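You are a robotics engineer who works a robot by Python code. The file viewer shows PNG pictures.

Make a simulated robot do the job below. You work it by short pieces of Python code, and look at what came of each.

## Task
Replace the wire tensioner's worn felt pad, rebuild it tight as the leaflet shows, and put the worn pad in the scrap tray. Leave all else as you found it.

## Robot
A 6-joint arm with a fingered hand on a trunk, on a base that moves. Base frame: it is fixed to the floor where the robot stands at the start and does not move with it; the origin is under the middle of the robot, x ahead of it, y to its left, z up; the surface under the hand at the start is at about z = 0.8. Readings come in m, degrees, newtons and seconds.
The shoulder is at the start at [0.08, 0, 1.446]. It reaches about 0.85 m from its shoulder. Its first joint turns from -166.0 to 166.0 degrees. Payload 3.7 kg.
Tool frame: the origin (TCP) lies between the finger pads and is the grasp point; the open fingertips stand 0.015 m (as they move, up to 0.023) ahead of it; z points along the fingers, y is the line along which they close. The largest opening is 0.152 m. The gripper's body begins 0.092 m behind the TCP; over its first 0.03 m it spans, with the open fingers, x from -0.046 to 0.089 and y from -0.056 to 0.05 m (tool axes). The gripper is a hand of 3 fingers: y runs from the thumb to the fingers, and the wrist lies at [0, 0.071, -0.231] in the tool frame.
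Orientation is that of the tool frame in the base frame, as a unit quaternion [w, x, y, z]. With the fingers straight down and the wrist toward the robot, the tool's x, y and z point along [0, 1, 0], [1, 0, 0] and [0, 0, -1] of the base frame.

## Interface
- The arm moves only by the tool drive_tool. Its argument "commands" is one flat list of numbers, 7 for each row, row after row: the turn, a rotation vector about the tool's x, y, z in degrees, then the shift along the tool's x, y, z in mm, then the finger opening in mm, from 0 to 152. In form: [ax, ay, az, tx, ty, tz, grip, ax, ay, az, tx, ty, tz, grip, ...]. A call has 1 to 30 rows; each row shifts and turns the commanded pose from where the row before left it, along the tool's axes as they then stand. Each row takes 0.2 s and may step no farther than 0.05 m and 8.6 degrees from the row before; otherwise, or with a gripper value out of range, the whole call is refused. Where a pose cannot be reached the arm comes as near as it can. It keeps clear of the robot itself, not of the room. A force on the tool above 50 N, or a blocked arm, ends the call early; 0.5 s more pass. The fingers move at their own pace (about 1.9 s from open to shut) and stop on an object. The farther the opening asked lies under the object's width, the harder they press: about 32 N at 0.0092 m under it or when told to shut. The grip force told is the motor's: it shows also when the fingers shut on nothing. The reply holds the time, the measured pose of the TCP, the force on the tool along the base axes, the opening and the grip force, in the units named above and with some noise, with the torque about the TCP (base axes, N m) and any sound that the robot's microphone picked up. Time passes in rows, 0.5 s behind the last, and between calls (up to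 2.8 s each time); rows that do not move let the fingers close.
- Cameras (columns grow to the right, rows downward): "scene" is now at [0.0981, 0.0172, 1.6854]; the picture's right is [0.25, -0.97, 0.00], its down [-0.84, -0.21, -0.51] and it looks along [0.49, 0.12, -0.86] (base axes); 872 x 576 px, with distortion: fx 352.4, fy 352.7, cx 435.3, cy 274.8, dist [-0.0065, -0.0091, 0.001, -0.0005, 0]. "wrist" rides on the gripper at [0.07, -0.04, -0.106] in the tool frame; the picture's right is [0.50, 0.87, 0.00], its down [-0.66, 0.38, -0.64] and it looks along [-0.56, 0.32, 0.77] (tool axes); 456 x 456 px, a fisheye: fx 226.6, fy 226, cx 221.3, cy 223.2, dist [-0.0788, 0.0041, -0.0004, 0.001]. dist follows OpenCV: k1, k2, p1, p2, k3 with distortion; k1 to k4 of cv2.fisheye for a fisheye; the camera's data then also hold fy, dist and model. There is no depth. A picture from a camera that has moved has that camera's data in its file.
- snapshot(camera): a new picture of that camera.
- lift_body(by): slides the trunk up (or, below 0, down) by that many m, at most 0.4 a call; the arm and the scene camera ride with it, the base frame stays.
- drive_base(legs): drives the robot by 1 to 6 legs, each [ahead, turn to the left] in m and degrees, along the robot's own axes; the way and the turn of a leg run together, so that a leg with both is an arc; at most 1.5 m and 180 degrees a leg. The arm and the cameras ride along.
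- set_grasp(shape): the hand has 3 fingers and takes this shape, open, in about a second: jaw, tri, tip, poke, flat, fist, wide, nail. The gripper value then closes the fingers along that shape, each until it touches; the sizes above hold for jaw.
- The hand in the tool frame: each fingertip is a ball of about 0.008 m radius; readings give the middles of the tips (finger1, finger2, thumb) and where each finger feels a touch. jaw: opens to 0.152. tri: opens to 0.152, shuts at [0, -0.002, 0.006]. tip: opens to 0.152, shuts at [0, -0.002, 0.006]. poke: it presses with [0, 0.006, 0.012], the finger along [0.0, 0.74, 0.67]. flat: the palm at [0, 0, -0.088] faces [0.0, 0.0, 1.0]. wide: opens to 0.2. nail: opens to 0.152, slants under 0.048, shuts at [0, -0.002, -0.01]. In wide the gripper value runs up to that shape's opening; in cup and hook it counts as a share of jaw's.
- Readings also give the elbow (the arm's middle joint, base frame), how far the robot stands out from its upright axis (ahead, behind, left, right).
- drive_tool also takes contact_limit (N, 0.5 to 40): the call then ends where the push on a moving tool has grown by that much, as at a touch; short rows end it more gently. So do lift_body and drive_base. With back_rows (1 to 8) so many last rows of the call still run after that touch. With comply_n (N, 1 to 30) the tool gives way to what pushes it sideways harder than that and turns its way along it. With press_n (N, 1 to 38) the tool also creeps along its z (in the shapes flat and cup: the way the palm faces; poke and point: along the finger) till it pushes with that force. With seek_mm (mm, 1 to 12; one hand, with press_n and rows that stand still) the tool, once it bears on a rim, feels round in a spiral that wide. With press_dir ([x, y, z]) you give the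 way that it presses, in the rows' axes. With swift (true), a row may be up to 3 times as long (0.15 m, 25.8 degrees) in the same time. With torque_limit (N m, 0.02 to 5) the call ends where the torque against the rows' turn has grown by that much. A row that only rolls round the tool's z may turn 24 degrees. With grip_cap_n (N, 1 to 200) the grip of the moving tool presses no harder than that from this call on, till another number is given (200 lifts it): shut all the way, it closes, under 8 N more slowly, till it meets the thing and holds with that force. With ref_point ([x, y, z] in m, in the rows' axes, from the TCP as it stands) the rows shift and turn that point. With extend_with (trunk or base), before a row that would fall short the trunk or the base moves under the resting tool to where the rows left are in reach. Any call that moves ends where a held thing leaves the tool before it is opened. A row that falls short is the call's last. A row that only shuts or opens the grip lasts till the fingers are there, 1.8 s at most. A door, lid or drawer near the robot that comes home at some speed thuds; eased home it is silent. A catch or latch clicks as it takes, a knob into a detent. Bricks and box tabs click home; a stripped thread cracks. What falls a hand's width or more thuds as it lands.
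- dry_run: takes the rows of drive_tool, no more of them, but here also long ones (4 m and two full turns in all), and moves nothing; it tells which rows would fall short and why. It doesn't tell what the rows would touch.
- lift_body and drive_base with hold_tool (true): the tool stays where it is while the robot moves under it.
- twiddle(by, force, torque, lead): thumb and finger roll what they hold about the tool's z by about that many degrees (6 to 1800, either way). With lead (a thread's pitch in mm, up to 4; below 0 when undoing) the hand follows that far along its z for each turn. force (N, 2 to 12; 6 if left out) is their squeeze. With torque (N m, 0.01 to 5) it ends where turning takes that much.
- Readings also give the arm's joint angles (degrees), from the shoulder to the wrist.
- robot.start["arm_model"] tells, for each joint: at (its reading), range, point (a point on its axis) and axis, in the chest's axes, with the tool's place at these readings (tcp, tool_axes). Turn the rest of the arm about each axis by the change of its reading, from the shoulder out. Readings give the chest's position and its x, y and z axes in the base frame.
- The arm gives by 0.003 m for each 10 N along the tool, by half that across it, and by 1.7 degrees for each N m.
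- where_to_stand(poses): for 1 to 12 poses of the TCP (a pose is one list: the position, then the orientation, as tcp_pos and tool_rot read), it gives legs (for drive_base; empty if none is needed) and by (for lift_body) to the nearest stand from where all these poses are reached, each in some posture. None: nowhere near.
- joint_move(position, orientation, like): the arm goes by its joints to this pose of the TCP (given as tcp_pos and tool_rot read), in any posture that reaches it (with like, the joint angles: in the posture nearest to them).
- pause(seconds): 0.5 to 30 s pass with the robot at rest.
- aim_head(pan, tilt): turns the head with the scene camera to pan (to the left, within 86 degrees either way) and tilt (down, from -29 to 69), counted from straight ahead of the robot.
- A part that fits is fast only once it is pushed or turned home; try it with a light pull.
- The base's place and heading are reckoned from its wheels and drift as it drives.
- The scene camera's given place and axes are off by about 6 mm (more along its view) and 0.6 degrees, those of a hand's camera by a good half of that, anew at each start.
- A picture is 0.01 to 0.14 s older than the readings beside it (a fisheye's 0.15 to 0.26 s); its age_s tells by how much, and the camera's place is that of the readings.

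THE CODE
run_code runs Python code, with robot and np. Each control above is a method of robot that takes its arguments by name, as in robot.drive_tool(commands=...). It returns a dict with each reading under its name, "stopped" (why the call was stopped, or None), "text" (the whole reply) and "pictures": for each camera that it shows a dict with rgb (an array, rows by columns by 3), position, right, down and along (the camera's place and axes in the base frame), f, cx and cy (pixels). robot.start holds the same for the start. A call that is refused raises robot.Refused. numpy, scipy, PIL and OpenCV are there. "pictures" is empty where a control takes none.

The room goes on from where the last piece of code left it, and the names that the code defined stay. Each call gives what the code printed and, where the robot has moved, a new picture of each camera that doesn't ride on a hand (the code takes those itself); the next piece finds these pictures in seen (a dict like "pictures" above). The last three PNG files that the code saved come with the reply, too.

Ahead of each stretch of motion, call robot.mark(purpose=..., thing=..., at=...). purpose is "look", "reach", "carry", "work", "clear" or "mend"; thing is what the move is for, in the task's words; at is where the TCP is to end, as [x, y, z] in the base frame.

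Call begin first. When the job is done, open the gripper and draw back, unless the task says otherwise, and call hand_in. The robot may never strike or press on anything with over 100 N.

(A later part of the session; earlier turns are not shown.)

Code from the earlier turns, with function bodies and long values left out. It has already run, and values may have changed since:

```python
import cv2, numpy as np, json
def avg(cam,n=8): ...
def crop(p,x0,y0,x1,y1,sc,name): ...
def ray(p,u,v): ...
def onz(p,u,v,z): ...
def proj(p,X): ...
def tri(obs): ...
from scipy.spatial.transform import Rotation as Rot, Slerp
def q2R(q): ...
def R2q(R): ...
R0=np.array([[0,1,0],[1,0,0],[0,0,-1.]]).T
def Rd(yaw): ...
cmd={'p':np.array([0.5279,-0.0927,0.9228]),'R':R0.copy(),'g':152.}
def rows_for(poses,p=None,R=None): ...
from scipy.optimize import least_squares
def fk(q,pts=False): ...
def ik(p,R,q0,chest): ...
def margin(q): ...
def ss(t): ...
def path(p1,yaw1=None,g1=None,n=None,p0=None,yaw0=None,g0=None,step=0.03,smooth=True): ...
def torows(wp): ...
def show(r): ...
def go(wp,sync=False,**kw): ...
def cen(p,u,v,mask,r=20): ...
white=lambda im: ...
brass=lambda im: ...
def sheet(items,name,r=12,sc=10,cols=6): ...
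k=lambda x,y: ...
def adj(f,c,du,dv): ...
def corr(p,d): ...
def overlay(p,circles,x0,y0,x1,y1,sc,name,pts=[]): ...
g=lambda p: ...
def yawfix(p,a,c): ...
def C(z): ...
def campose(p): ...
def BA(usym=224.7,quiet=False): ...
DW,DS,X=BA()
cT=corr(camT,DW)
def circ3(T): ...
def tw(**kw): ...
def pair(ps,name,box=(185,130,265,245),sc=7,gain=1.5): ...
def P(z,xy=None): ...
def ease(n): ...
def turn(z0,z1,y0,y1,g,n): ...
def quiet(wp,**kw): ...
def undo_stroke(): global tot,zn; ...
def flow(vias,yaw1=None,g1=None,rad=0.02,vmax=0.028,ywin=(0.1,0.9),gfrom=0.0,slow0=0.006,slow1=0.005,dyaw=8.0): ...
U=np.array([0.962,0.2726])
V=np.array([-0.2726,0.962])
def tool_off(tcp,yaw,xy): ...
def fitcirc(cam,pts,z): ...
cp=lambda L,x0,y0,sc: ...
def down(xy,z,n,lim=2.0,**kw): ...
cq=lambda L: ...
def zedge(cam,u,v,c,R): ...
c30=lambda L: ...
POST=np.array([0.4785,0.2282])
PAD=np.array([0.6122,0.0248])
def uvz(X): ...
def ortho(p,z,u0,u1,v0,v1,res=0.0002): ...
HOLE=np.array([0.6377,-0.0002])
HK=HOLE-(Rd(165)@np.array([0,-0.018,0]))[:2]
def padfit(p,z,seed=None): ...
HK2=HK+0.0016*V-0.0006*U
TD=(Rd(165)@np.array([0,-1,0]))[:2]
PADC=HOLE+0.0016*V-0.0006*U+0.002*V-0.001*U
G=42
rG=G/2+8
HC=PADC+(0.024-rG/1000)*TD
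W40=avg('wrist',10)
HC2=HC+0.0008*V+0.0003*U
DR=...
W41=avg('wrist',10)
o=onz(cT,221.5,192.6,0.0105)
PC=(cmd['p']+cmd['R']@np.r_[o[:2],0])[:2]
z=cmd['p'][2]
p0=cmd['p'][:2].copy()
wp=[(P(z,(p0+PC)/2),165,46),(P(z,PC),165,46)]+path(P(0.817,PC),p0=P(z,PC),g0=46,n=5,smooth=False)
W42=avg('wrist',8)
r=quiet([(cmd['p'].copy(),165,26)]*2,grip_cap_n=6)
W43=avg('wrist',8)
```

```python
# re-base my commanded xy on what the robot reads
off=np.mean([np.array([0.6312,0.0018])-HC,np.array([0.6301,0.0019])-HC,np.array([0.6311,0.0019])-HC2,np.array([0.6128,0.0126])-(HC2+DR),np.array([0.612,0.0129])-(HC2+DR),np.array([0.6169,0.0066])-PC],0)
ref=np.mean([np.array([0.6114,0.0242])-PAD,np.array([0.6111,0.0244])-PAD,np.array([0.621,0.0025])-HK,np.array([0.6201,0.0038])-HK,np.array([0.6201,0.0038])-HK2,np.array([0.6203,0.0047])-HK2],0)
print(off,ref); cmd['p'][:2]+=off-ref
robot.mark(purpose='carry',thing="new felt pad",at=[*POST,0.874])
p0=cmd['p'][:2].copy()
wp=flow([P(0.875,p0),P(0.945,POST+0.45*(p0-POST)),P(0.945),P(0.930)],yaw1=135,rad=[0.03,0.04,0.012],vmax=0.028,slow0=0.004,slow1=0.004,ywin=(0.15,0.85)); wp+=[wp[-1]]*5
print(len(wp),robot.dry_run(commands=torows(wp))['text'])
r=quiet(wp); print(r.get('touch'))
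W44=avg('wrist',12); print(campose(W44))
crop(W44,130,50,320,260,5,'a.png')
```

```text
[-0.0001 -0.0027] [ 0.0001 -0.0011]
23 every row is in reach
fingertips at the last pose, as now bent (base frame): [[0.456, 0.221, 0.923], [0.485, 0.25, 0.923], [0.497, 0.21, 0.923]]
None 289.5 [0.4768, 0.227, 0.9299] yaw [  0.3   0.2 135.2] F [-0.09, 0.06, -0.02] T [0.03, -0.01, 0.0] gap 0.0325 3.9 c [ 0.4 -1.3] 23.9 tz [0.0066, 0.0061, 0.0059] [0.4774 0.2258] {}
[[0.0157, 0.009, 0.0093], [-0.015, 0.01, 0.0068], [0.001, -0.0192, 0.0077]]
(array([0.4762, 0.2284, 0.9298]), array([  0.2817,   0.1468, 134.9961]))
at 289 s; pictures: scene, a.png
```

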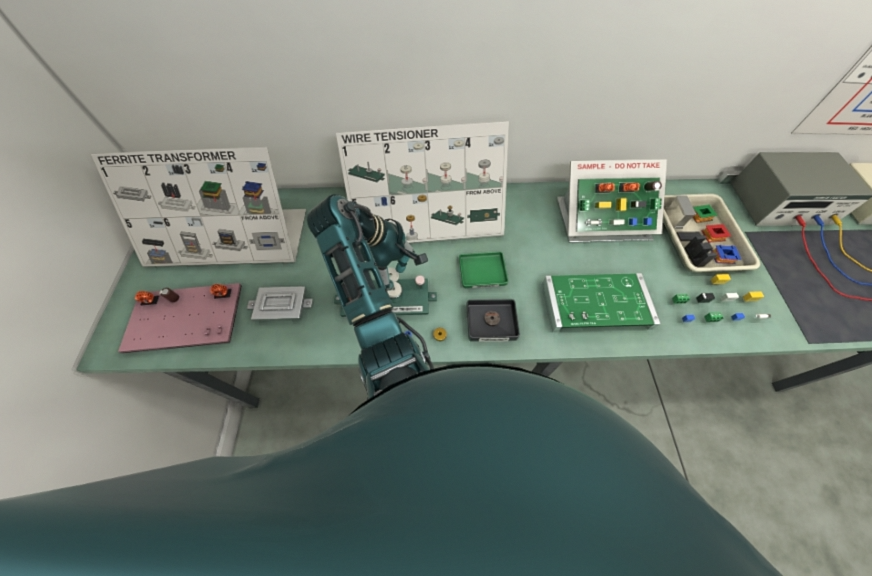

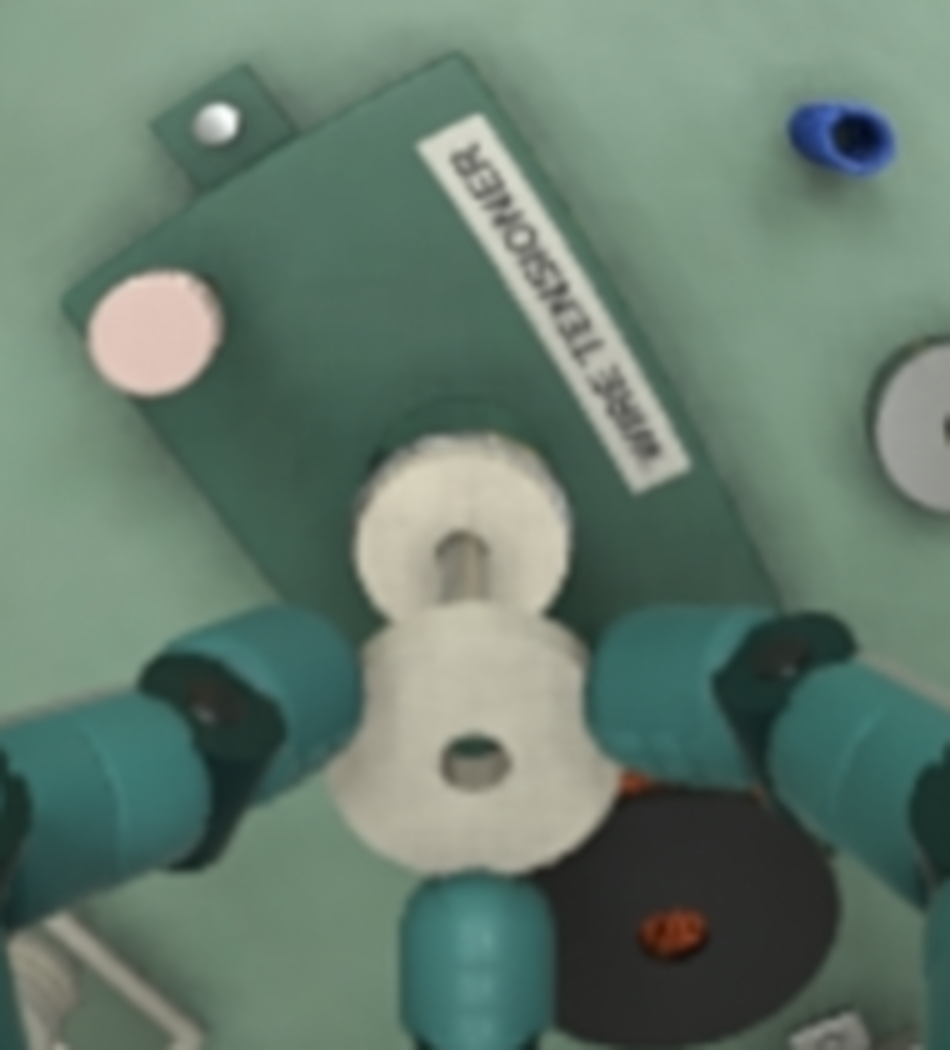

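```python
def patch(p,X,half,res=0.0003):
    a=np.arange(-half,half+1e-9,res); XX,YY=np.meshgrid(a,a)
    d=np.dstack([X[0]+XX,X[1]+YY,np.full(XX.shape,X[2])])-p['position']
    cx_,cy_,cz_=d@p['right'],d@p['down'],d@p['along']; r_=np.hypot(cx_,cy_); th=np.arctan2(r_,cz_); kk=p['dist']
    rd=th*(1+kk[0]*th**2+kk[1]*th**4+kk[2]*th**6+kk[3]*th**8)
    im=p['rgb'].astype(np.float32)[...,0]
    return cv2.remap(im,(p['cx']+p['f']*rd*cx_/r_).astype(np.float32),(p['cy']+p['fy']*rd*cy_/r_).astype(np.float32),cv2.INTER_CUBIC)
R44=corr(W44,DW); k5=lambda x,y:(130+x/5-.5,50+y/5-.5)
FE={'labR':(onz(R44,*k5(472,165),.809),0.011),'labM':(onz(R44,*k5(548,290),.809),0.011),'labW':(onz(R44,*k5(640,445),.809),0.011),
    'pin':(onz(R44,*k5(155,332),.850),0.015),'spool':(onz(R44,*k5(673,932),.871),0.009),'tab':(onz(R44,*k5(216,123),.803),0.015),'corner':(onz(R44,*k5(455,60),.809),0.008)}
TEM={f:patch(R44,X_,h) for f,(X_,h) in FE.items()}
def track(p):
    o={}
    for f,(X_,h) in FE.items():
        big=patch(p,X_,h+0.006); m=cv2.matchTemplate(big,TEM[f],cv2.TM_CCOEFF_NORMED); _,sc,_,(ix,iy)=cv2.minMaxLoc(m)
        if sc<0.8 or ix in(0,m.shape[1]-1) or iy in(0,m.shape[0]-1): continue
        dx=(m[iy,ix-1]-m[iy,ix+1])/(2*(m[iy,ix-1]-2*m[iy,ix]+m[iy,ix+1])); dy=(m[iy-1,ix]-m[iy+1,ix])/(2*(m[iy-1,ix]-2*m[iy,ix]+m[iy+1,ix]))
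        s=np.array([ix+dx-20,iy+dy-20,0])*0.0003
        o[f]=proj(p,X_+s)
    return o
RP={n:corr(globals()[n],DW) for n in ['W19','W20','W25','W26','W27','W30','W31','W33','W44']}
OB={n:track(p) for n,p in RP.items()}
for n in OB: print(n,list(OB[n]))
PT={'W19':(224.9,188.3),'W20':(226.2,225.2),'W25':(225.3,221.7),'W26':(226.5,254.6),'W30':(223.6,234.9),'W31':(225.3,264.9),'W33':(226,243.7)}
sheet([(n,{'rgb':np.clip(RP[n]['rgb']*1.6,0,255).astype(np.uint8)},*PT[n]) for n in PT],'a.png',r=12,sc=11,cols=4)
```

```text
W19 ['labR', 'labM', 'labW', 'pin', 'spool', 'tab', 'corner']
W20 ['labR', 'labM', 'labW', 'pin', 'spool', 'tab', 'corner']
W25 ['labR', 'labM', 'labW', 'pin', 'tab', 'corner']
W26 ['labR', 'labM', 'labW', 'pin', 'tab', 'corner']
W27 ['labR', 'labM', 'labW', 'pin', 'spool', 'tab', 'corner']
W30 ['labR', 'labM', 'labW', 'pin', 'spool', 'tab', 'corner']
W31 ['labR', 'labM', 'labW', 'pin', 'tab', 'corner']
W33 ['labR', 'labM', 'labW', 'pin', 'tab', 'corner']
W44 ['labR', 'labM', 'labW', 'pin', 'spool', 'tab', 'corner']
at 289 s; pictures: a.png
```

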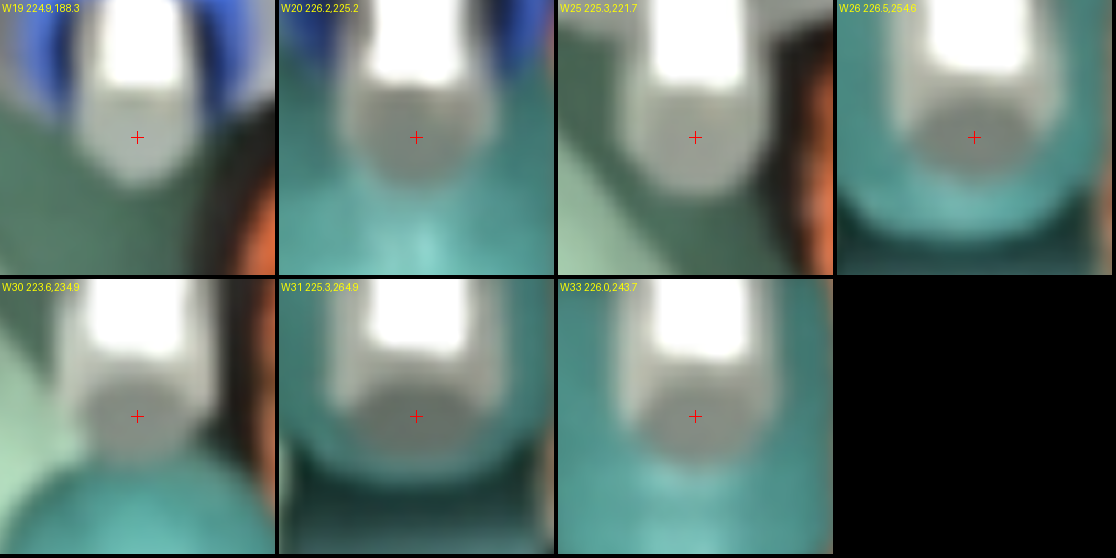

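```python
PT={'W19':(224.9,189.0),'W20':(226.0,225.9),'W25':(225.2,222.7),'W26':(226.4,254.9),'W30':(223.6,235.4),'W31':(225.2,265.2),'W33':(226,244.3)}
for n in PT: OB[n]['post']=np.array(PT[n])
names=list(FE)+['post']; pn=list(RP); X0=np.array([FE[f][0] for f in FE]+[[0.4783,0.228,0.907]])
def res(x):
    Xs=x[:3*len(names)].reshape(-1,3); o=[]
    for j,n in enumerate(pn):
        e=x[3*len(names)+6*j:][:6]; p=corr(RP[n],e); o+=list(e[:3]/0.001)+list(e[3:]/np.radians(.1))
        for f,uv in OB[n].items(): o+=list((proj(p,Xs[names.index(f)])-uv)/(0.3 if f in('post','spool') else 0.15))
    o+=list((Xs[:,2]-X0[:,2])/0.003)
    return np.array(o)
s=least_squares(res,np.r_[X0.ravel(),np.zeros(6*len(pn))],x_scale=0.001)
print('rms',np.sqrt(np.mean(s.fun**2))); XF=dict(zip(names,s.x[:3*len(names)].reshape(-1,3)))
for f in XF: print(f,XF[f])
def totool(p,X):
    Rw=np.array([p['right'],p['down'],p['along']]); Rt_=np.array([cT['right'],cT['down'],cT['along']])
    return cT['position']+Rt_.T@(Rw@(X-p['position']))
def locate(W):
    p0=corr(W,DW); ob=track(p0)
    def f(e):
        p=corr(p0,e); return np.r_[np.ravel([(proj(p,XF[n])-uv)/(0.3 if n=='spool' else 0.15) for n,uv in ob.items()]),e[:3]/0.002,e[3:]/np.radians(.12)]
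    s=least_squares(f,np.zeros(6),x_scale=0.001); p=corr(p0,s.x)
    return totool(p,XF['post']),totool(p,XF['post']-[0,0,0.05]),len(ob),round(float(np.sqrt(np.mean(s.fun**2))),2),p
for n in pn:
    a,b,m,e,p=locate(globals()[n]); print(n,(a*1000).round(2),(b*1000).round(2),m,e,(proj(p,XF['post'])-PT[n]).round(2) if n in PT else '')
crop(W44,190,165,260,235,14,'a.png')
```

```text
rms 2.710517161528065
labR [0.4583 0.1616 0.8174]
labM [0.4511 0.1908 0.8184]
labW [0.4379 0.2409 0.7843]
pin [0.5156 0.1719 0.8556]
spool [0.4566 0.3191 0.8643]
tab [0.5033 0.1369 0.8105]
corner [0.4553 0.1385 0.8147]
post [0.4776 0.2262 0.9093]
W19 [ 1.7  -0.48 24.19] [ 1.79 -0.5  74.19] 7 1.2 [ 0.21 -1.7 ]
W20 [  2.21  -0.55 -16.92] [ 2.06 -0.27 33.08] 7 1.04 [0.39 0.42]
W25 [  1.98  -1.21 -14.22] [ 1.92 -0.89 35.77] 6 0.91 [-0.16  0.19]
W26 [  1.91  -0.68 -38.02] [ 1.57 -0.16 11.97] 6 2.46 [0.06 1.36]
W27 [ 2.56 -0.73 15.01] [ 2.67 -0.71 65.01] 7 0.93 
W30 [  0.87  -2.23 -23.97] [ 0.85 -1.8  26.03] 7 1.94 [-1.19  0.44]
W31 [ -0.92   0.54 -39.29] [-0.15 -0.32 10.7 ] 6 6.07 [ 0.45 -2.66]
W33 [  1.93  -0.81 -31.25] [ 1.65 -0.28 18.74] 6 2.64 [0.05 1.47]
W44 [ 0.53 -1.91 21.1 ] [ 0.37 -1.95 71.1 ] 7 1.08
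at 289 s; pictures: a.png
```

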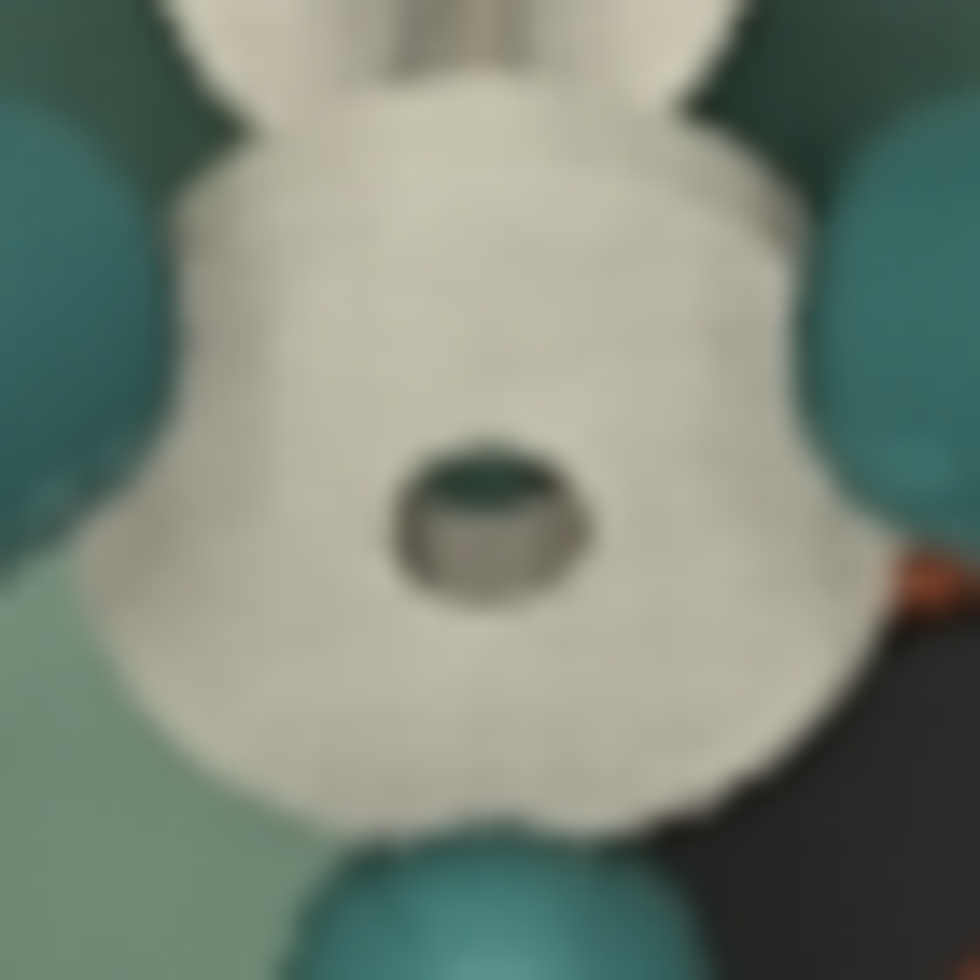

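```python
for n in ('W26','W31','W33'): OB[n].pop('labW',None)
s=least_squares(res,np.r_[X0.ravel(),np.zeros(6*len(pn))],x_scale=0.001,loss='soft_l1')
print('rms',np.sqrt(np.mean(s.fun**2))); XF=dict(zip(names,s.x[:3*len(names)].reshape(-1,3)))
for f in XF: print(f,XF[f])
for j,n in enumerate(pn):
    p=corr(RP[n],s.x[3*len(names)+6*j:][:6]); print(n,(totool(p,XF['post'])*1000).round(2),(totool(p,XF['post']-[0,0,.05])*1000).round(2),{f:(proj(p,XF[f])-uv).round(1).tolist() for f,uv in OB[n].items()})
a,b,m,e,p=locate(W44); print(a*1000,b*1000,m,e)
hole=cp([(390,530),(592,528),(490,441),(490,612)],190,165,14); outer=cp([(76,560),(900,560),(200,745),(780,745),(350,835),(620,835),(490,158),(700,205)],190,165,14)
for z in (0.0065,0.0077,0.009):
    c,rr=fitcirc(cT,hole,z); c2,r2=fitcirc(cT,outer,z); print(z,(c*1000).round(2),round(rr*2000,2),(c2*1000).round(2),round(r2*2000,2))
for n,c_ in (('nut W17',(224.5,211.7,-0.001)),('washer W27',(225.8,210.6,0.001)),('spring W21',(226.2,211.4,-0.001)),('worn W34',(224.5,206.2,0.005))): print(n,onz(cT,*c_)*1000)
```

```text
rms 0.6832800959334505
labR [0.4583 0.1622 0.8099]
labM [0.4507 0.1927 0.8101]
labW [0.4401 0.2311 0.8103]
pin [0.5172 0.1726 0.8515]
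spool [0.4564 0.3165 0.8672]
tab [0.5047 0.1366 0.8048]
corner [0.4552 0.1383 0.809 ]
post [0.4787 0.2305 0.9044]
W19 [-1.81  1.5  28.9 ] [-1.81  1.6  78.9 ] {'labR': [0.0, 0.1], 'labM': [0.0, 0.1], 'labW': [0.0, 0.1], 'pin': [-0.1, 0.0], 'spool': [0.1, -0.0], 'tab': [0.0, -0.0], 'corner': [0.0, -0.1], 'post': [0.0, -0.2]}
W20 [ -1.78   1.76 -11.37] [-1.79  1.9  38.63] {'labR': [-0.0, -0.0], 'labM': [-0.0, -0.1], 'labW': [0.0, 0.1], 'pin': [0.0, -0.0], 'spool': [-0.1, -0.1], 'tab': [-0.0, 0.0], 'corner': [-0.0, 0.0], 'post': [0.1, 0.2]}
W25 [-1.87  1.17 -8.76] [-1.84  1.34 41.24] {'labR': [-0.0, 0.0], 'labM': [0.0, 0.1], 'labW': [0.0, -0.0], 'pin': [0.0, -0.1], 'tab': [-0.0, -0.0], 'corner': [-0.0, 0.0], 'post': [-0.1, 0.1]}
W26 [ -2.45   2.03 -32.51] [-2.47  2.16 17.49] {'labR': [-0.0, -0.0], 'labM': [-0.0, 0.0], 'pin': [-0.0, 0.0], 'tab': [0.0, -0.0], 'corner': [0.0, -0.0], 'post': [0.1, -0.1]}
W27 [-1.06  1.26 20.09] [-1.    1.37 70.09] {'labR': [0.0, 0.0], 'labM': [0.0, 0.0], 'labW': [0.0, -0.0], 'pin': [0.0, 0.0], 'spool': [-0.5, -0.2], 'tab': [-0.1, 0.0], 'corner': [0.0, -0.0]}
W30 [ -2.85   0.51 -18.7 ] [-2.79  0.62 31.3 ] {'labR': [0.0, 0.0], 'labM': [-0.0, -0.0], 'labW': [-0.1, -0.1], 'pin': [0.0, 0.1], 'spool': [1.7, 0.2], 'tab': [0.1, 0.0], 'corner': [-0.0, -0.0], 'post': [-0.3, -0.0]}
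W31 [ -2.91   1.45 -39.09] [-2.96  1.62 10.91] {'labR': [0.0, -0.0], 'labM': [0.0, 0.0], 'pin': [0.0, 0.1], 'tab': [0.0, -0.0], 'corner': [-0.1, -0.0], 'post': [-0.0, -0.1]}
W33 [ -2.46   1.9  -25.21] [-2.39  2.04 24.79] {'labR': [-0.0, -0.0], 'labM': [-0.0, -0.0], 'pin': [0.0, -0.1], 'tab': [-0.0, 0.1], 'corner': [0.0, 0.1], 'post': [0.1, 0.1]}
W44 [-3.01  0.02 25.9 ] [-3.25  0.14 75.9 ] {'labR': [-0.0, -0.0], 'labM': [0.0, -0.0], 'labW': [-0.0, -0.0], 'pin': [-0.0, 0.0], 'spool': [-0.0, 0.1], 'tab': [-0.0, 0.0], 'corner': [0.0, 0.0]}
[-3.0011  0.0291 25.9237] [-3.2487  0.1398 75.9229] 7 0.15
0.0065 [ 1.29 -0.87] 9.01 [ 1.22 -0.88] 36.87
0.0077 [ 0.58 -0.44] 9.11 [ 0.51 -0.45] 37.25
0.009 [-0.19  0.02] 9.21 [-0.26  0.01] 37.67
nut W17 [-0.1948 -0.1337 -1.    ]
washer W27 [-0.384   0.9023  1.    ]
spring W21 [ 0.4994  0.6239 -1.    ]
worn W34 [-0.418   0.0614  5.    ]
at 289 s; pictures: none, as the robot has not moved
```

```python
def nutcen(W,z=-0.001):
    im=W['rgb'].astype(float); m=((im[...,0]-im[...,2]>35)&(im[...,1]>im[...,0]*0.68)&(im[...,0]>im[...,1])).astype(np.float32)
    s=cv2.GaussianBlur(np.clip((np.minimum(im[...,0],im[...,1]*1.3)-im[...,2]),0,None).astype(np.float32),(0,0),0.5)
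    out=[]
    for v in range(206,216):
        row=s[v,190:262]; lv=np.median(np.r_[row[18:26],row[46:54]])*0.55; i=np.nonzero(row>lv)[0]; a,b=i[0],i[-1]
        if a==0 or b==len(row)-1: continue
        out.append((190+((a-(row[a]-lv)/(row[a]-row[a-1]))+(b+(row[b]-lv)/(row[b]-row[b+1])))/2,b-a))
    return np.array(out)
AX={}
for n in ['W6','W7','W8','W9','W10','W11','W13','W14']:
    o=nutcen(globals()[n]); AX[n]=np.median(o[:,0]); print(n,AX[n].round(2),o[:,0].round(1),list(track(corr(globals()[n],DW))))
```

```text
Traceback (most recent call last):
  File "code61", line 13, in <module>
    o=nutcen(globals()[n]); AX[n]=np.median(o[:,0]); print(n,AX[n].round(2),o[:,0].round(1),list(track(corr(globals()[n],DW))))
                                            ~^^^^^
IndexError: too many indices for array: array is 1-dimensional, but 2 were indexed
at 289 s; pictures: none, as the robot has not moved
```

```python
NC={'W6':(224.6,207.2),'W7':(225.2,209.7),'W8':(225.3,211.0),'W9':(226.3,210.9),'W10':(225.2,211.5),'W11':(224.9,209.5),'W13':(224.5,208.4),'W14':(224.4,208.9)}
sheet([(n,{'rgb':np.clip(globals()[n]['rgb']*1.8,0,255).astype(np.uint8)},*NC[n]) for n in NC],'a.png',r=11,sc=12,cols=4)
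for n in NC: print(n,list(track(corr(globals()[n],DW))))
```

```text
W6 ['labR', 'labM', 'labW', 'pin', 'spool', 'tab', 'corner']
W7 ['labR', 'labM', 'labW', 'pin', 'spool', 'tab', 'corner']
W8 ['labR', 'labM', 'pin', 'tab', 'corner']
W9 ['labR', 'labM', 'pin', 'tab', 'corner']
W10 ['labR', 'labM', 'pin', 'tab', 'corner']
W11 ['labR', 'labM', 'pin', 'tab', 'corner']
W13 ['labR', 'labM', 'pin', 'tab', 'corner']
W14 ['labR', 'labM', 'pin', 'tab', 'corner']
at 289 s; pictures: a.png
```

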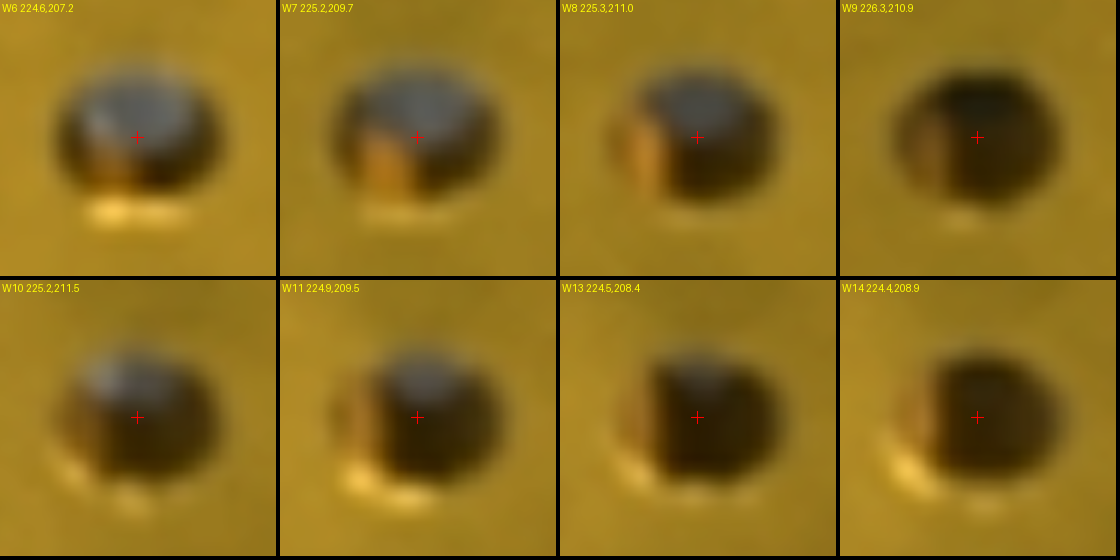

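```python
NC={'W6':(224.9,207.2),'W7':(225.1,209.5),'W8':(225.2,211.0),'W9':(226.3,211.0),'W10':(225.3,211.7),'W11':(224.9,209.7),'W13':(224.6,208.5),'W14':(224.7,209.1)}
for n in NC: RP[n]=corr(globals()[n],DW); OB[n]=track(RP[n])
OB['W30'].pop('spool',None)
pn=list(RP); nn=list(NC); N0=3*len(names)+6*len(pn)
def res(x):
    Xs=x[:3*len(names)].reshape(-1,3); o=[]
    for j,n in enumerate(pn):
        e=x[3*len(names)+6*j:][:6]; p=corr(RP[n],e); o+=list(e[:3]/0.001)+list(e[3:]/np.radians(.12))
        for f,uv in OB[n].items(): o+=list((proj(p,Xs[names.index(f)])-uv)/(0.3 if f in('post','spool') else 0.15))
        if n in NC: o+=list((proj(p,np.r_[Xs[-1,:2],x[N0+nn.index(n)]])-NC[n])/0.25)
    o+=list((Xs[:,2]-X0[:,2])/0.003)
    return np.array(o)
s=least_squares(res,np.r_[X0.ravel(),np.zeros(6*len(pn)),np.full(len(nn),0.912)],x_scale=0.001,loss='soft_l1')
print('rms',np.sqrt(np.mean(s.fun**2))); XF=dict(zip(names,s.x[:3*len(names)].reshape(-1,3)))
print(XF['post'],dict(zip(nn,s.x[N0:].round(4))))
for j,n in enumerate(pn):
    p=corr(RP[n],s.x[3*len(names)+6*j:][:6]); print(n,(totool(p,XF['post'])*1000).round(2),(totool(p,XF['post']-[0,0,.05])*1000).round(2))
```

```text
rms 0.4909068985384051
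[0.4781 0.2296 0.9052] {'W6': np.float64(0.9081), 'W7': np.float64(0.9082), 'W8': np.float64(0.9092), 'W9': np.float64(0.9101), 'W10': np.float64(0.9101), 'W11': np.float64(0.9105), 'W13': np.float64(0.9113), 'W14': np.float64(0.913)}
W19 [-1.11  1.05 27.34] [-1.1   1.15 77.34]
W20 [ -1.09   1.3  -12.36] [-1.08  1.44 37.64]
W25 [-1.11  0.72 -9.87] [-1.09  0.9  40.12]
W26 [ -1.67   1.56 -33.29] [-1.71  1.7  16.71]
W27 [-0.33  0.8  18.56] [-0.28  0.93 68.56]
W30 [ -1.95   0.06 -19.81] [-1.96  0.2  30.19]
W31 [ -2.07   0.98 -39.83] [-2.17  1.16 10.17]
W33 [ -1.7    1.44 -26.07] [-1.64  1.59 23.93]
W44 [-2.29 -0.43 24.36] [-2.53 -0.3  74.36]
W6 [ 0.23 -0.12  5.92] [ 0.03 -0.08 55.92]
W7 [-0.14  0.23  4.31] [-0.29  0.31 54.31]
W8 [-1.3   1.    5.55] [-2.2   1.26 55.54]
W9 [-0.91  1.59  6.33] [-2.22  2.11 56.31]
W10 [-1.76  1.33  6.6 ] [-2.16  1.47 56.6 ]
W11 [-0.97  0.71  7.71] [-1.11  0.91 57.71]
W13 [-0.96  0.49  9.56] [-1.31  0.48 59.56]
W14 [-1.29  0.55 11.11] [-1.39  0.47 61.11]
at 289 s; pictures: none, as the robot has not moved
```

```python
def shift(dt):
    return (cmd['p']+cmd['R']@np.r_[np.array(dt)/1000,0])[:2]
xy=shift([-1.8,-0.5])
wp=[(P(0.928,(xy+cmd['p'][:2])/2),135,26),(P(0.926,xy),135,26)]+[(P(0.9255,xy),135,26)]*3
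r=quiet(wp)
W45=avg('wrist',12); a,b,m,e,p=locate(W45); print(a*1000,b*1000,m,e)
pair([W44,W45],'a.png',box=(185,130,265,235),sc=7,gain=1.1)
```

```text
None 291.0 [0.4806, 0.227, 0.9254] yaw [  0.3   0.2 135.2] F [0.07, -0.27, -0.25] T [0.0, -0.04, 0.0] gap 0.0325 4.5 c [ 0.4 -1.3] 23.9 tz [0.0066, 0.0061, 0.0059] [0.4812 0.2258] {}
[-0.0264  1.6376 19.7878] [-0.2555  1.8143 69.787 ] 7 0.38
at 291 s; pictures: scene, a.png
```

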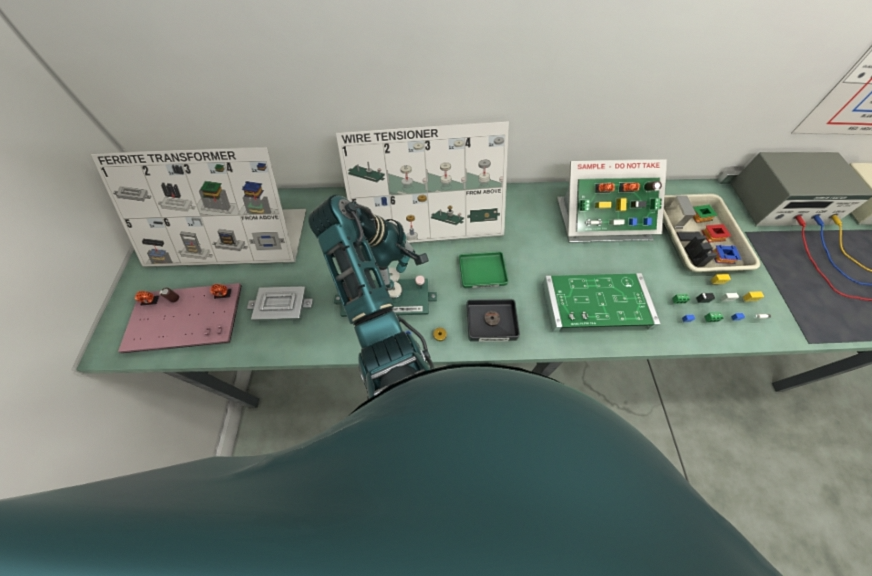

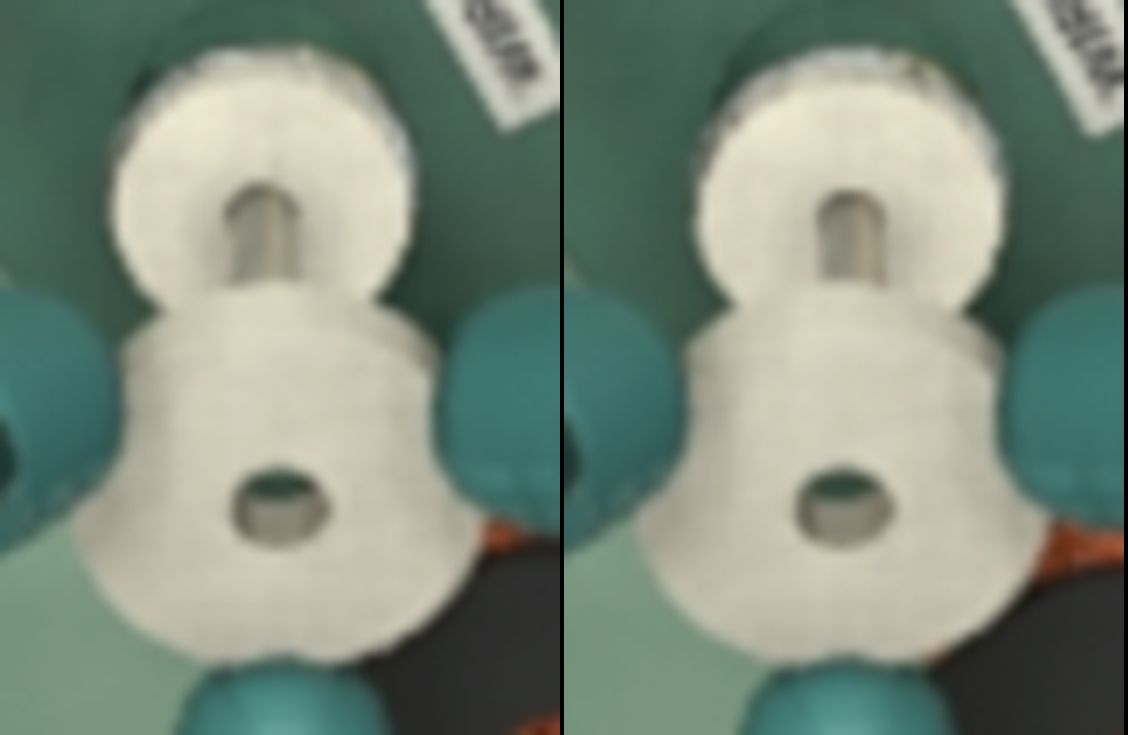

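```python
xy=shift([0.2,1.1])
wp=[(P(0.925,xy),135,26)]*2+path(P(0.908,xy),p0=P(0.925,xy),n=10,smooth=False)
r=quiet(wp,contact_limit=1.5); print(r.get('touch'))
if r['stopped']: cmd['p']=P(r['tcp_pos'][2]-0.0002,xy)
W46=avg('wrist',12); a,b,m,e,p=locate(W46); print(a*1000,b*1000,m,e)
pair([W45,W46],'a.png',box=(185,130,265,235),sc=7,gain=1.1)
```

```text
stopped in row 6: the force on the tool changed by as much as was asked; the commanded pose now lies on the row's line, as far along as the tool got 292.6 [0.4797, 0.2293, 0.9202] yaw [  0.3   0.2 135.2] F [-0.6, -0.6, 0.1] T [-0.01, 0.04, 0.02] gap 0.0329 4.3 c [ 0.4 -1.3] 23.9 tz [0.0066, 0.0061, 0.0059] [0.4803 0.2281] {}
[[0.0158, 0.0091, 0.0102], [-0.015, 0.0096, 0.009], [0.0004, -0.0189, 0.0083]]
[ 0.5561  0.344  14.985 ] [ 0.2902  0.5096 64.984 ] 7 0.53
at 293 s; pictures: scene, a.png
```

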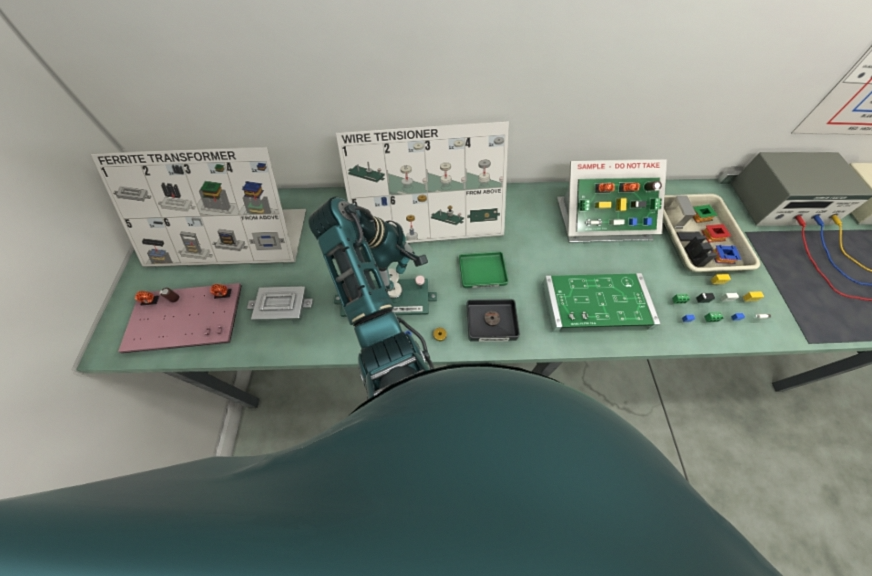

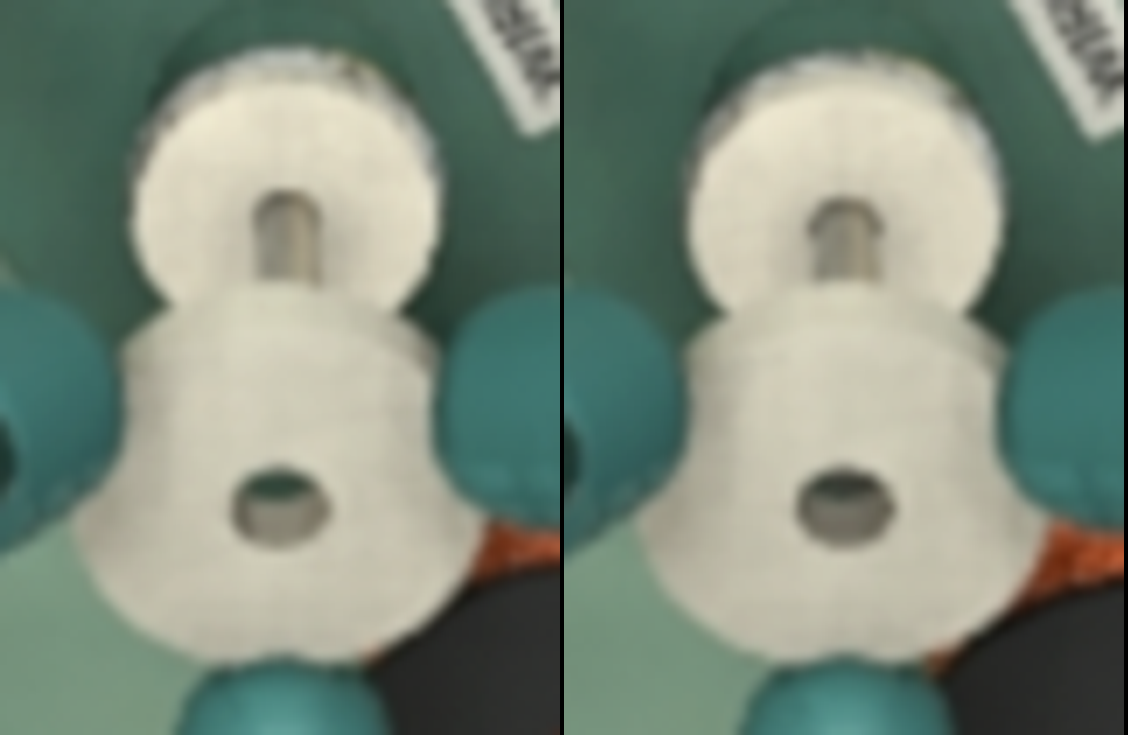

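```python
xy=shift([0.65,0.25]); z=cmd['p'][2]
wp=[(P(z,xy),135,26)]+path(P(0.900,xy),p0=P(z,xy),n=9,smooth=False)
r=quiet(wp,contact_limit=3.0); print(r.get('touch'))
if r['stopped']: cmd['p']=P(r['tcp_pos'][2]-0.0002,xy)
W47=avg('wrist',12); a,b,m,e,p=locate(W47); print(a*1000,b*1000,m,e)
pair([W46,W47],'a.png',box=(185,130,265,245),sc=7,gain=1.1)
```

```text
stopped in row 10: the force on the tool changed by as much as was asked; the commanded pose now lies on the row's line, as far along as the tool got 295.3 [0.4791, 0.2295, 0.9054] yaw [  0.2   0.2 135.2] F [-0.3, 0.1, 1.9] T [-0.01, -0.01, -0.01] gap 0.0329 5.1 c [ 0.6 -1.4] 23.8 tz [0.0064, 0.006, 0.0059] [0.4797 0.2281] {}
[[0.0159, 0.0091, 0.0098], [-0.0143, 0.0102, 0.0092], [0.0007, -0.0186, 0.0083]]
[ 1.0408 -0.2411 -1.3845] [ 0.8384 -0.0253 48.6146] 7 0.41
at 295 s; pictures: scene, a.png
```

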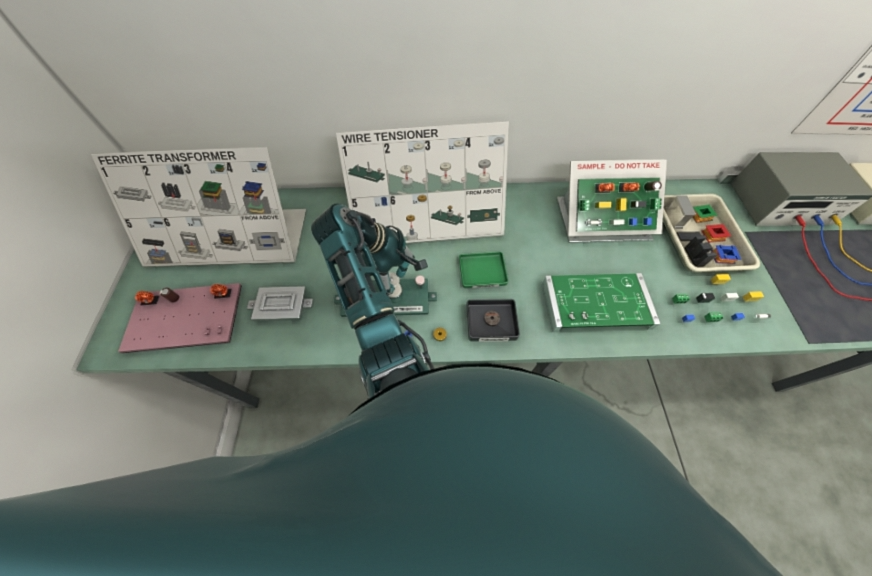

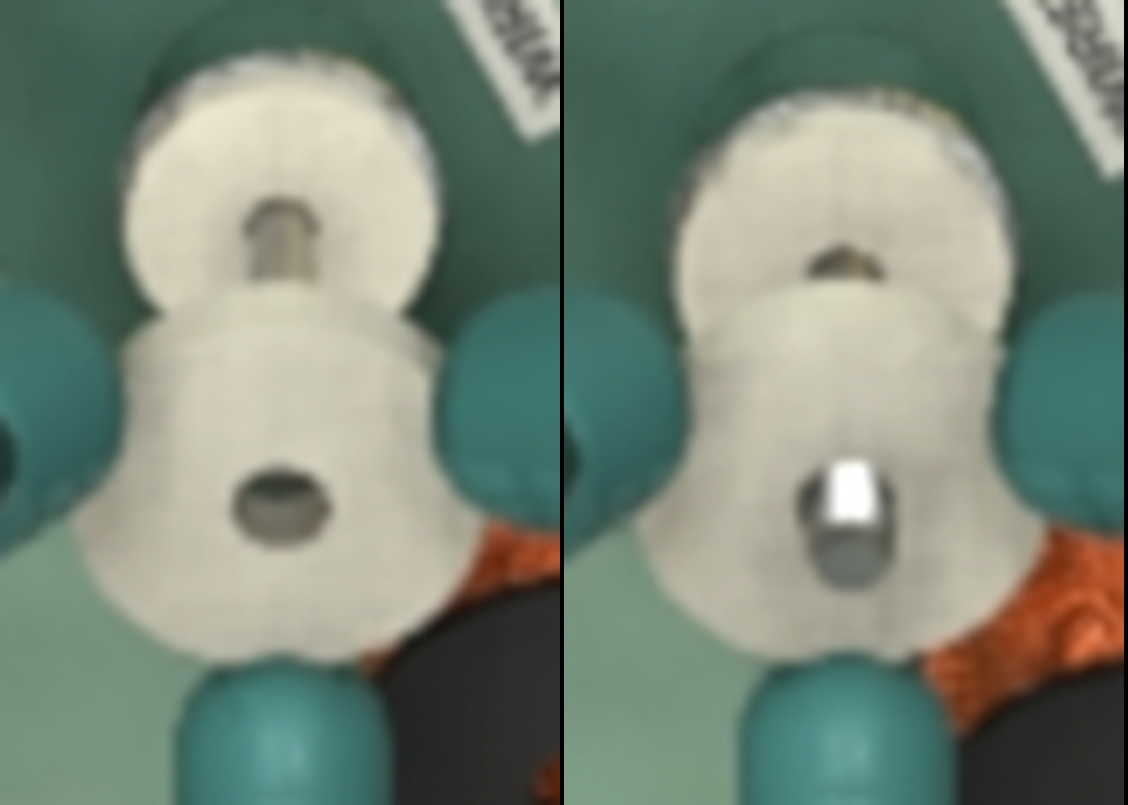

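```python
xy=shift([1.0,-0.1]); z=cmd['p'][2]
wp=[(P(z,xy),135,26)]+path(P(0.866,xy),p0=P(z,xy),n=14,smooth=False)
r=quiet(wp,contact_limit=3.5); print(r.get('touch'))
if r['stopped']: cmd['p']=P(r['tcp_pos'][2]-0.0002,xy)
W48=avg('wrist',12); a,b,m,e,p=locate(W48); print(a*1000,b*1000,m,e,xy)
pair([W47,W48],'a.png',box=(185,140,265,270),sc=7,gain=1.1)
```

```text
stopped in row 4: the held thing left the tool; the commanded pose is now the measured one 296.4 [0.4779, 0.2276, 0.903] yaw [  0.3   0.2 135.2] F [0.7, -0.2, 0.4] T [0.02, -0.02, -0.03] gap 0.0268 6.3 c [-1.2 -2.2] 17.1 tz [0.0044, 0.004, 0.0046] [0.4803 0.2269] {}
None
[-1.1724  1.0592 -6.1001] [-1.4298  1.2221 43.899 ] 7 0.54 [0.4779 0.2287]
at 296 s; pictures: scene, a.png
```

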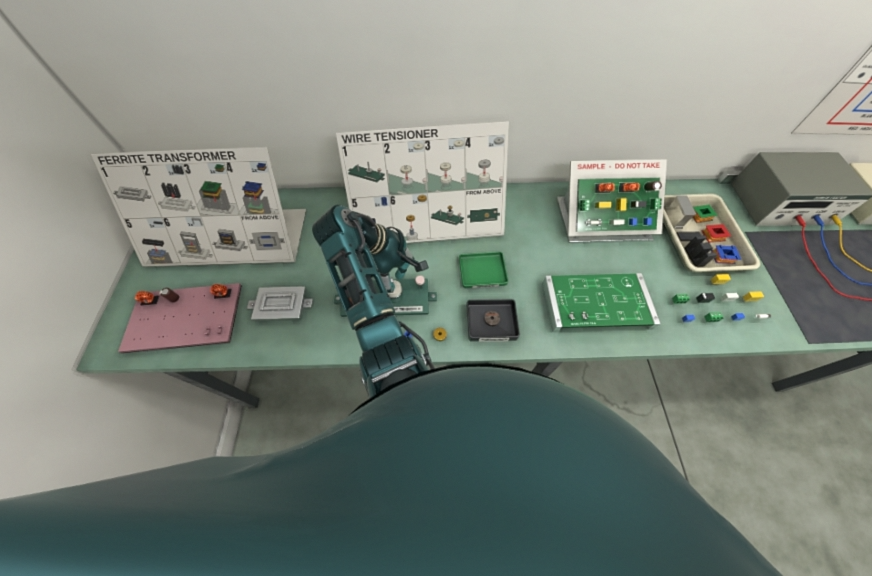

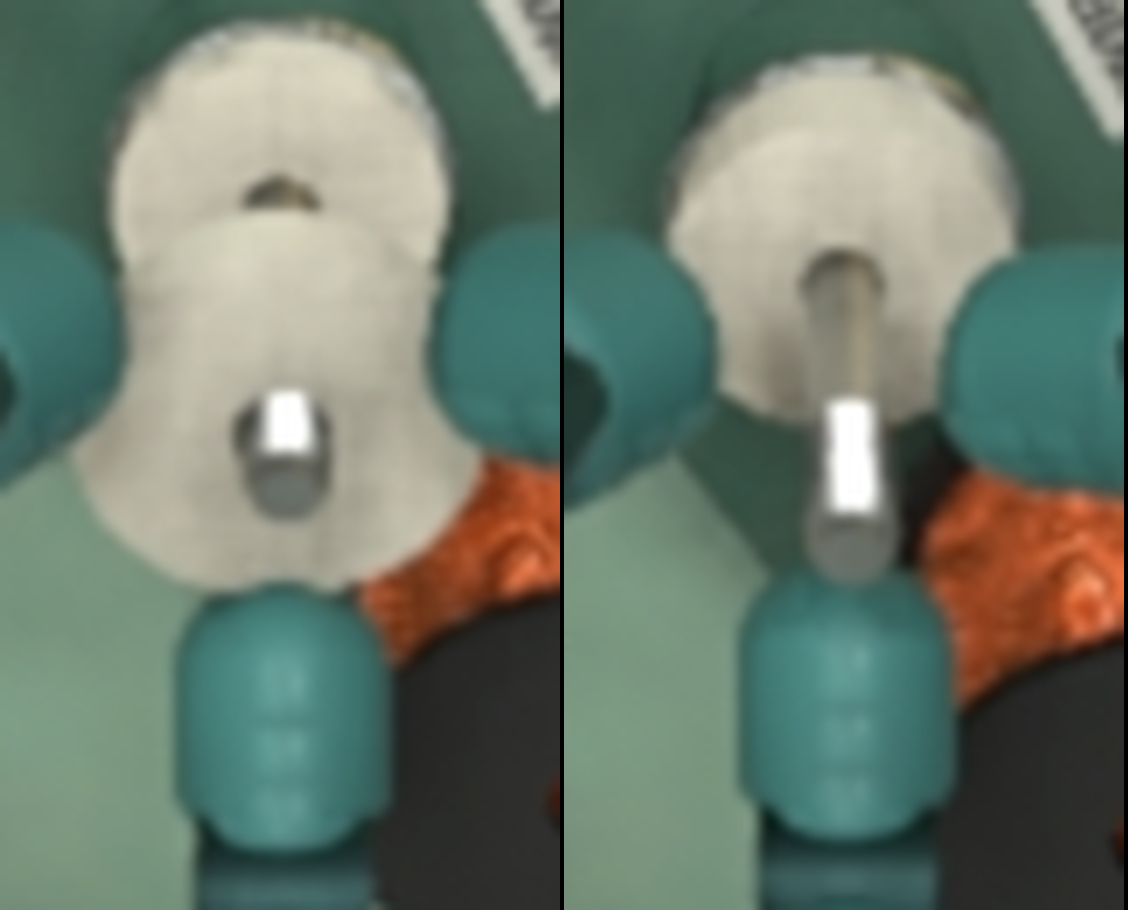

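```python
print(r['text'])
tp,e=campose(W48); print(tp,e)
cmd['p']=np.array([0.4779,0.2282,0.9015]); cmd['R']=Rot.from_euler('xyz',[0.3,0.1,135.15],degrees=True).as_matrix()@R0; cmd['yaw']=135.15
p48=locate(W48)[4]; c0=XF['post'][:2]
overlay(p48,[((*c0,0.861),0.019,'red'),((*c0,0.861),0.0045,'red'),((*c0,0.845),0.019,'cyan'),((*c0,0.9052),0.003,'yellow')],185,135,265,235,11,'a.png')
p44=locate(W44)[4]
overlay(p44,[((*c0,0.853),0.019,'red'),((*c0,0.853),0.0045,'red'),((*c0,0.845),0.019,'cyan')],190,125,260,190,12,'b.png')
```

```text
clock: 296.4
tcp_pos: [0.4779, 0.2276, 0.903]
tool_rot: [-0.002, -0.384, 0.923, -0.003]
wrist_force: [0.7, -0.2, 0.4]
ft_torque: [0.02, -0.02, -0.03]
finger_gap: 0.0268
finger_force: 6.3
shape: tip
fingertips: [[0.0126, 0.0079, 0.0044], [-0.015, 0.0079, 0.004], [-0.0003, -0.0192, 0.0046]]
joint angles: [-38.8, 26.7, 0.0, 78.5, -40.4, -97.8, -104.8]
elbow: [0.2237, 0.116, 1.0992]
joints allow a turn about the tool's z of: [30.0, -60.0]
trunk travel left (down, up): [-0.748, 0.092]
robot x, y, heading: [-0.0014, 0.0016, 0.1]
stands out: [0.532, 0.268, 0.341, 0.304]
chest position: [0.0004, -0.0003, 1.3881]
chest axes: [[1.0, 0.0, 0.0], [0.0, 1.0, -0.0001], [0.0, 0.0001, 1.0]]
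head pan, tilt: [14.2, 59.5]
stopped in row 4: the held thing left the tool; the commanded pose is now the measured one
[0.4772 0.2301 0.9009] [  0.285    0.1753 135.0272]
at 296 s; pictures: a.png, b.png
```

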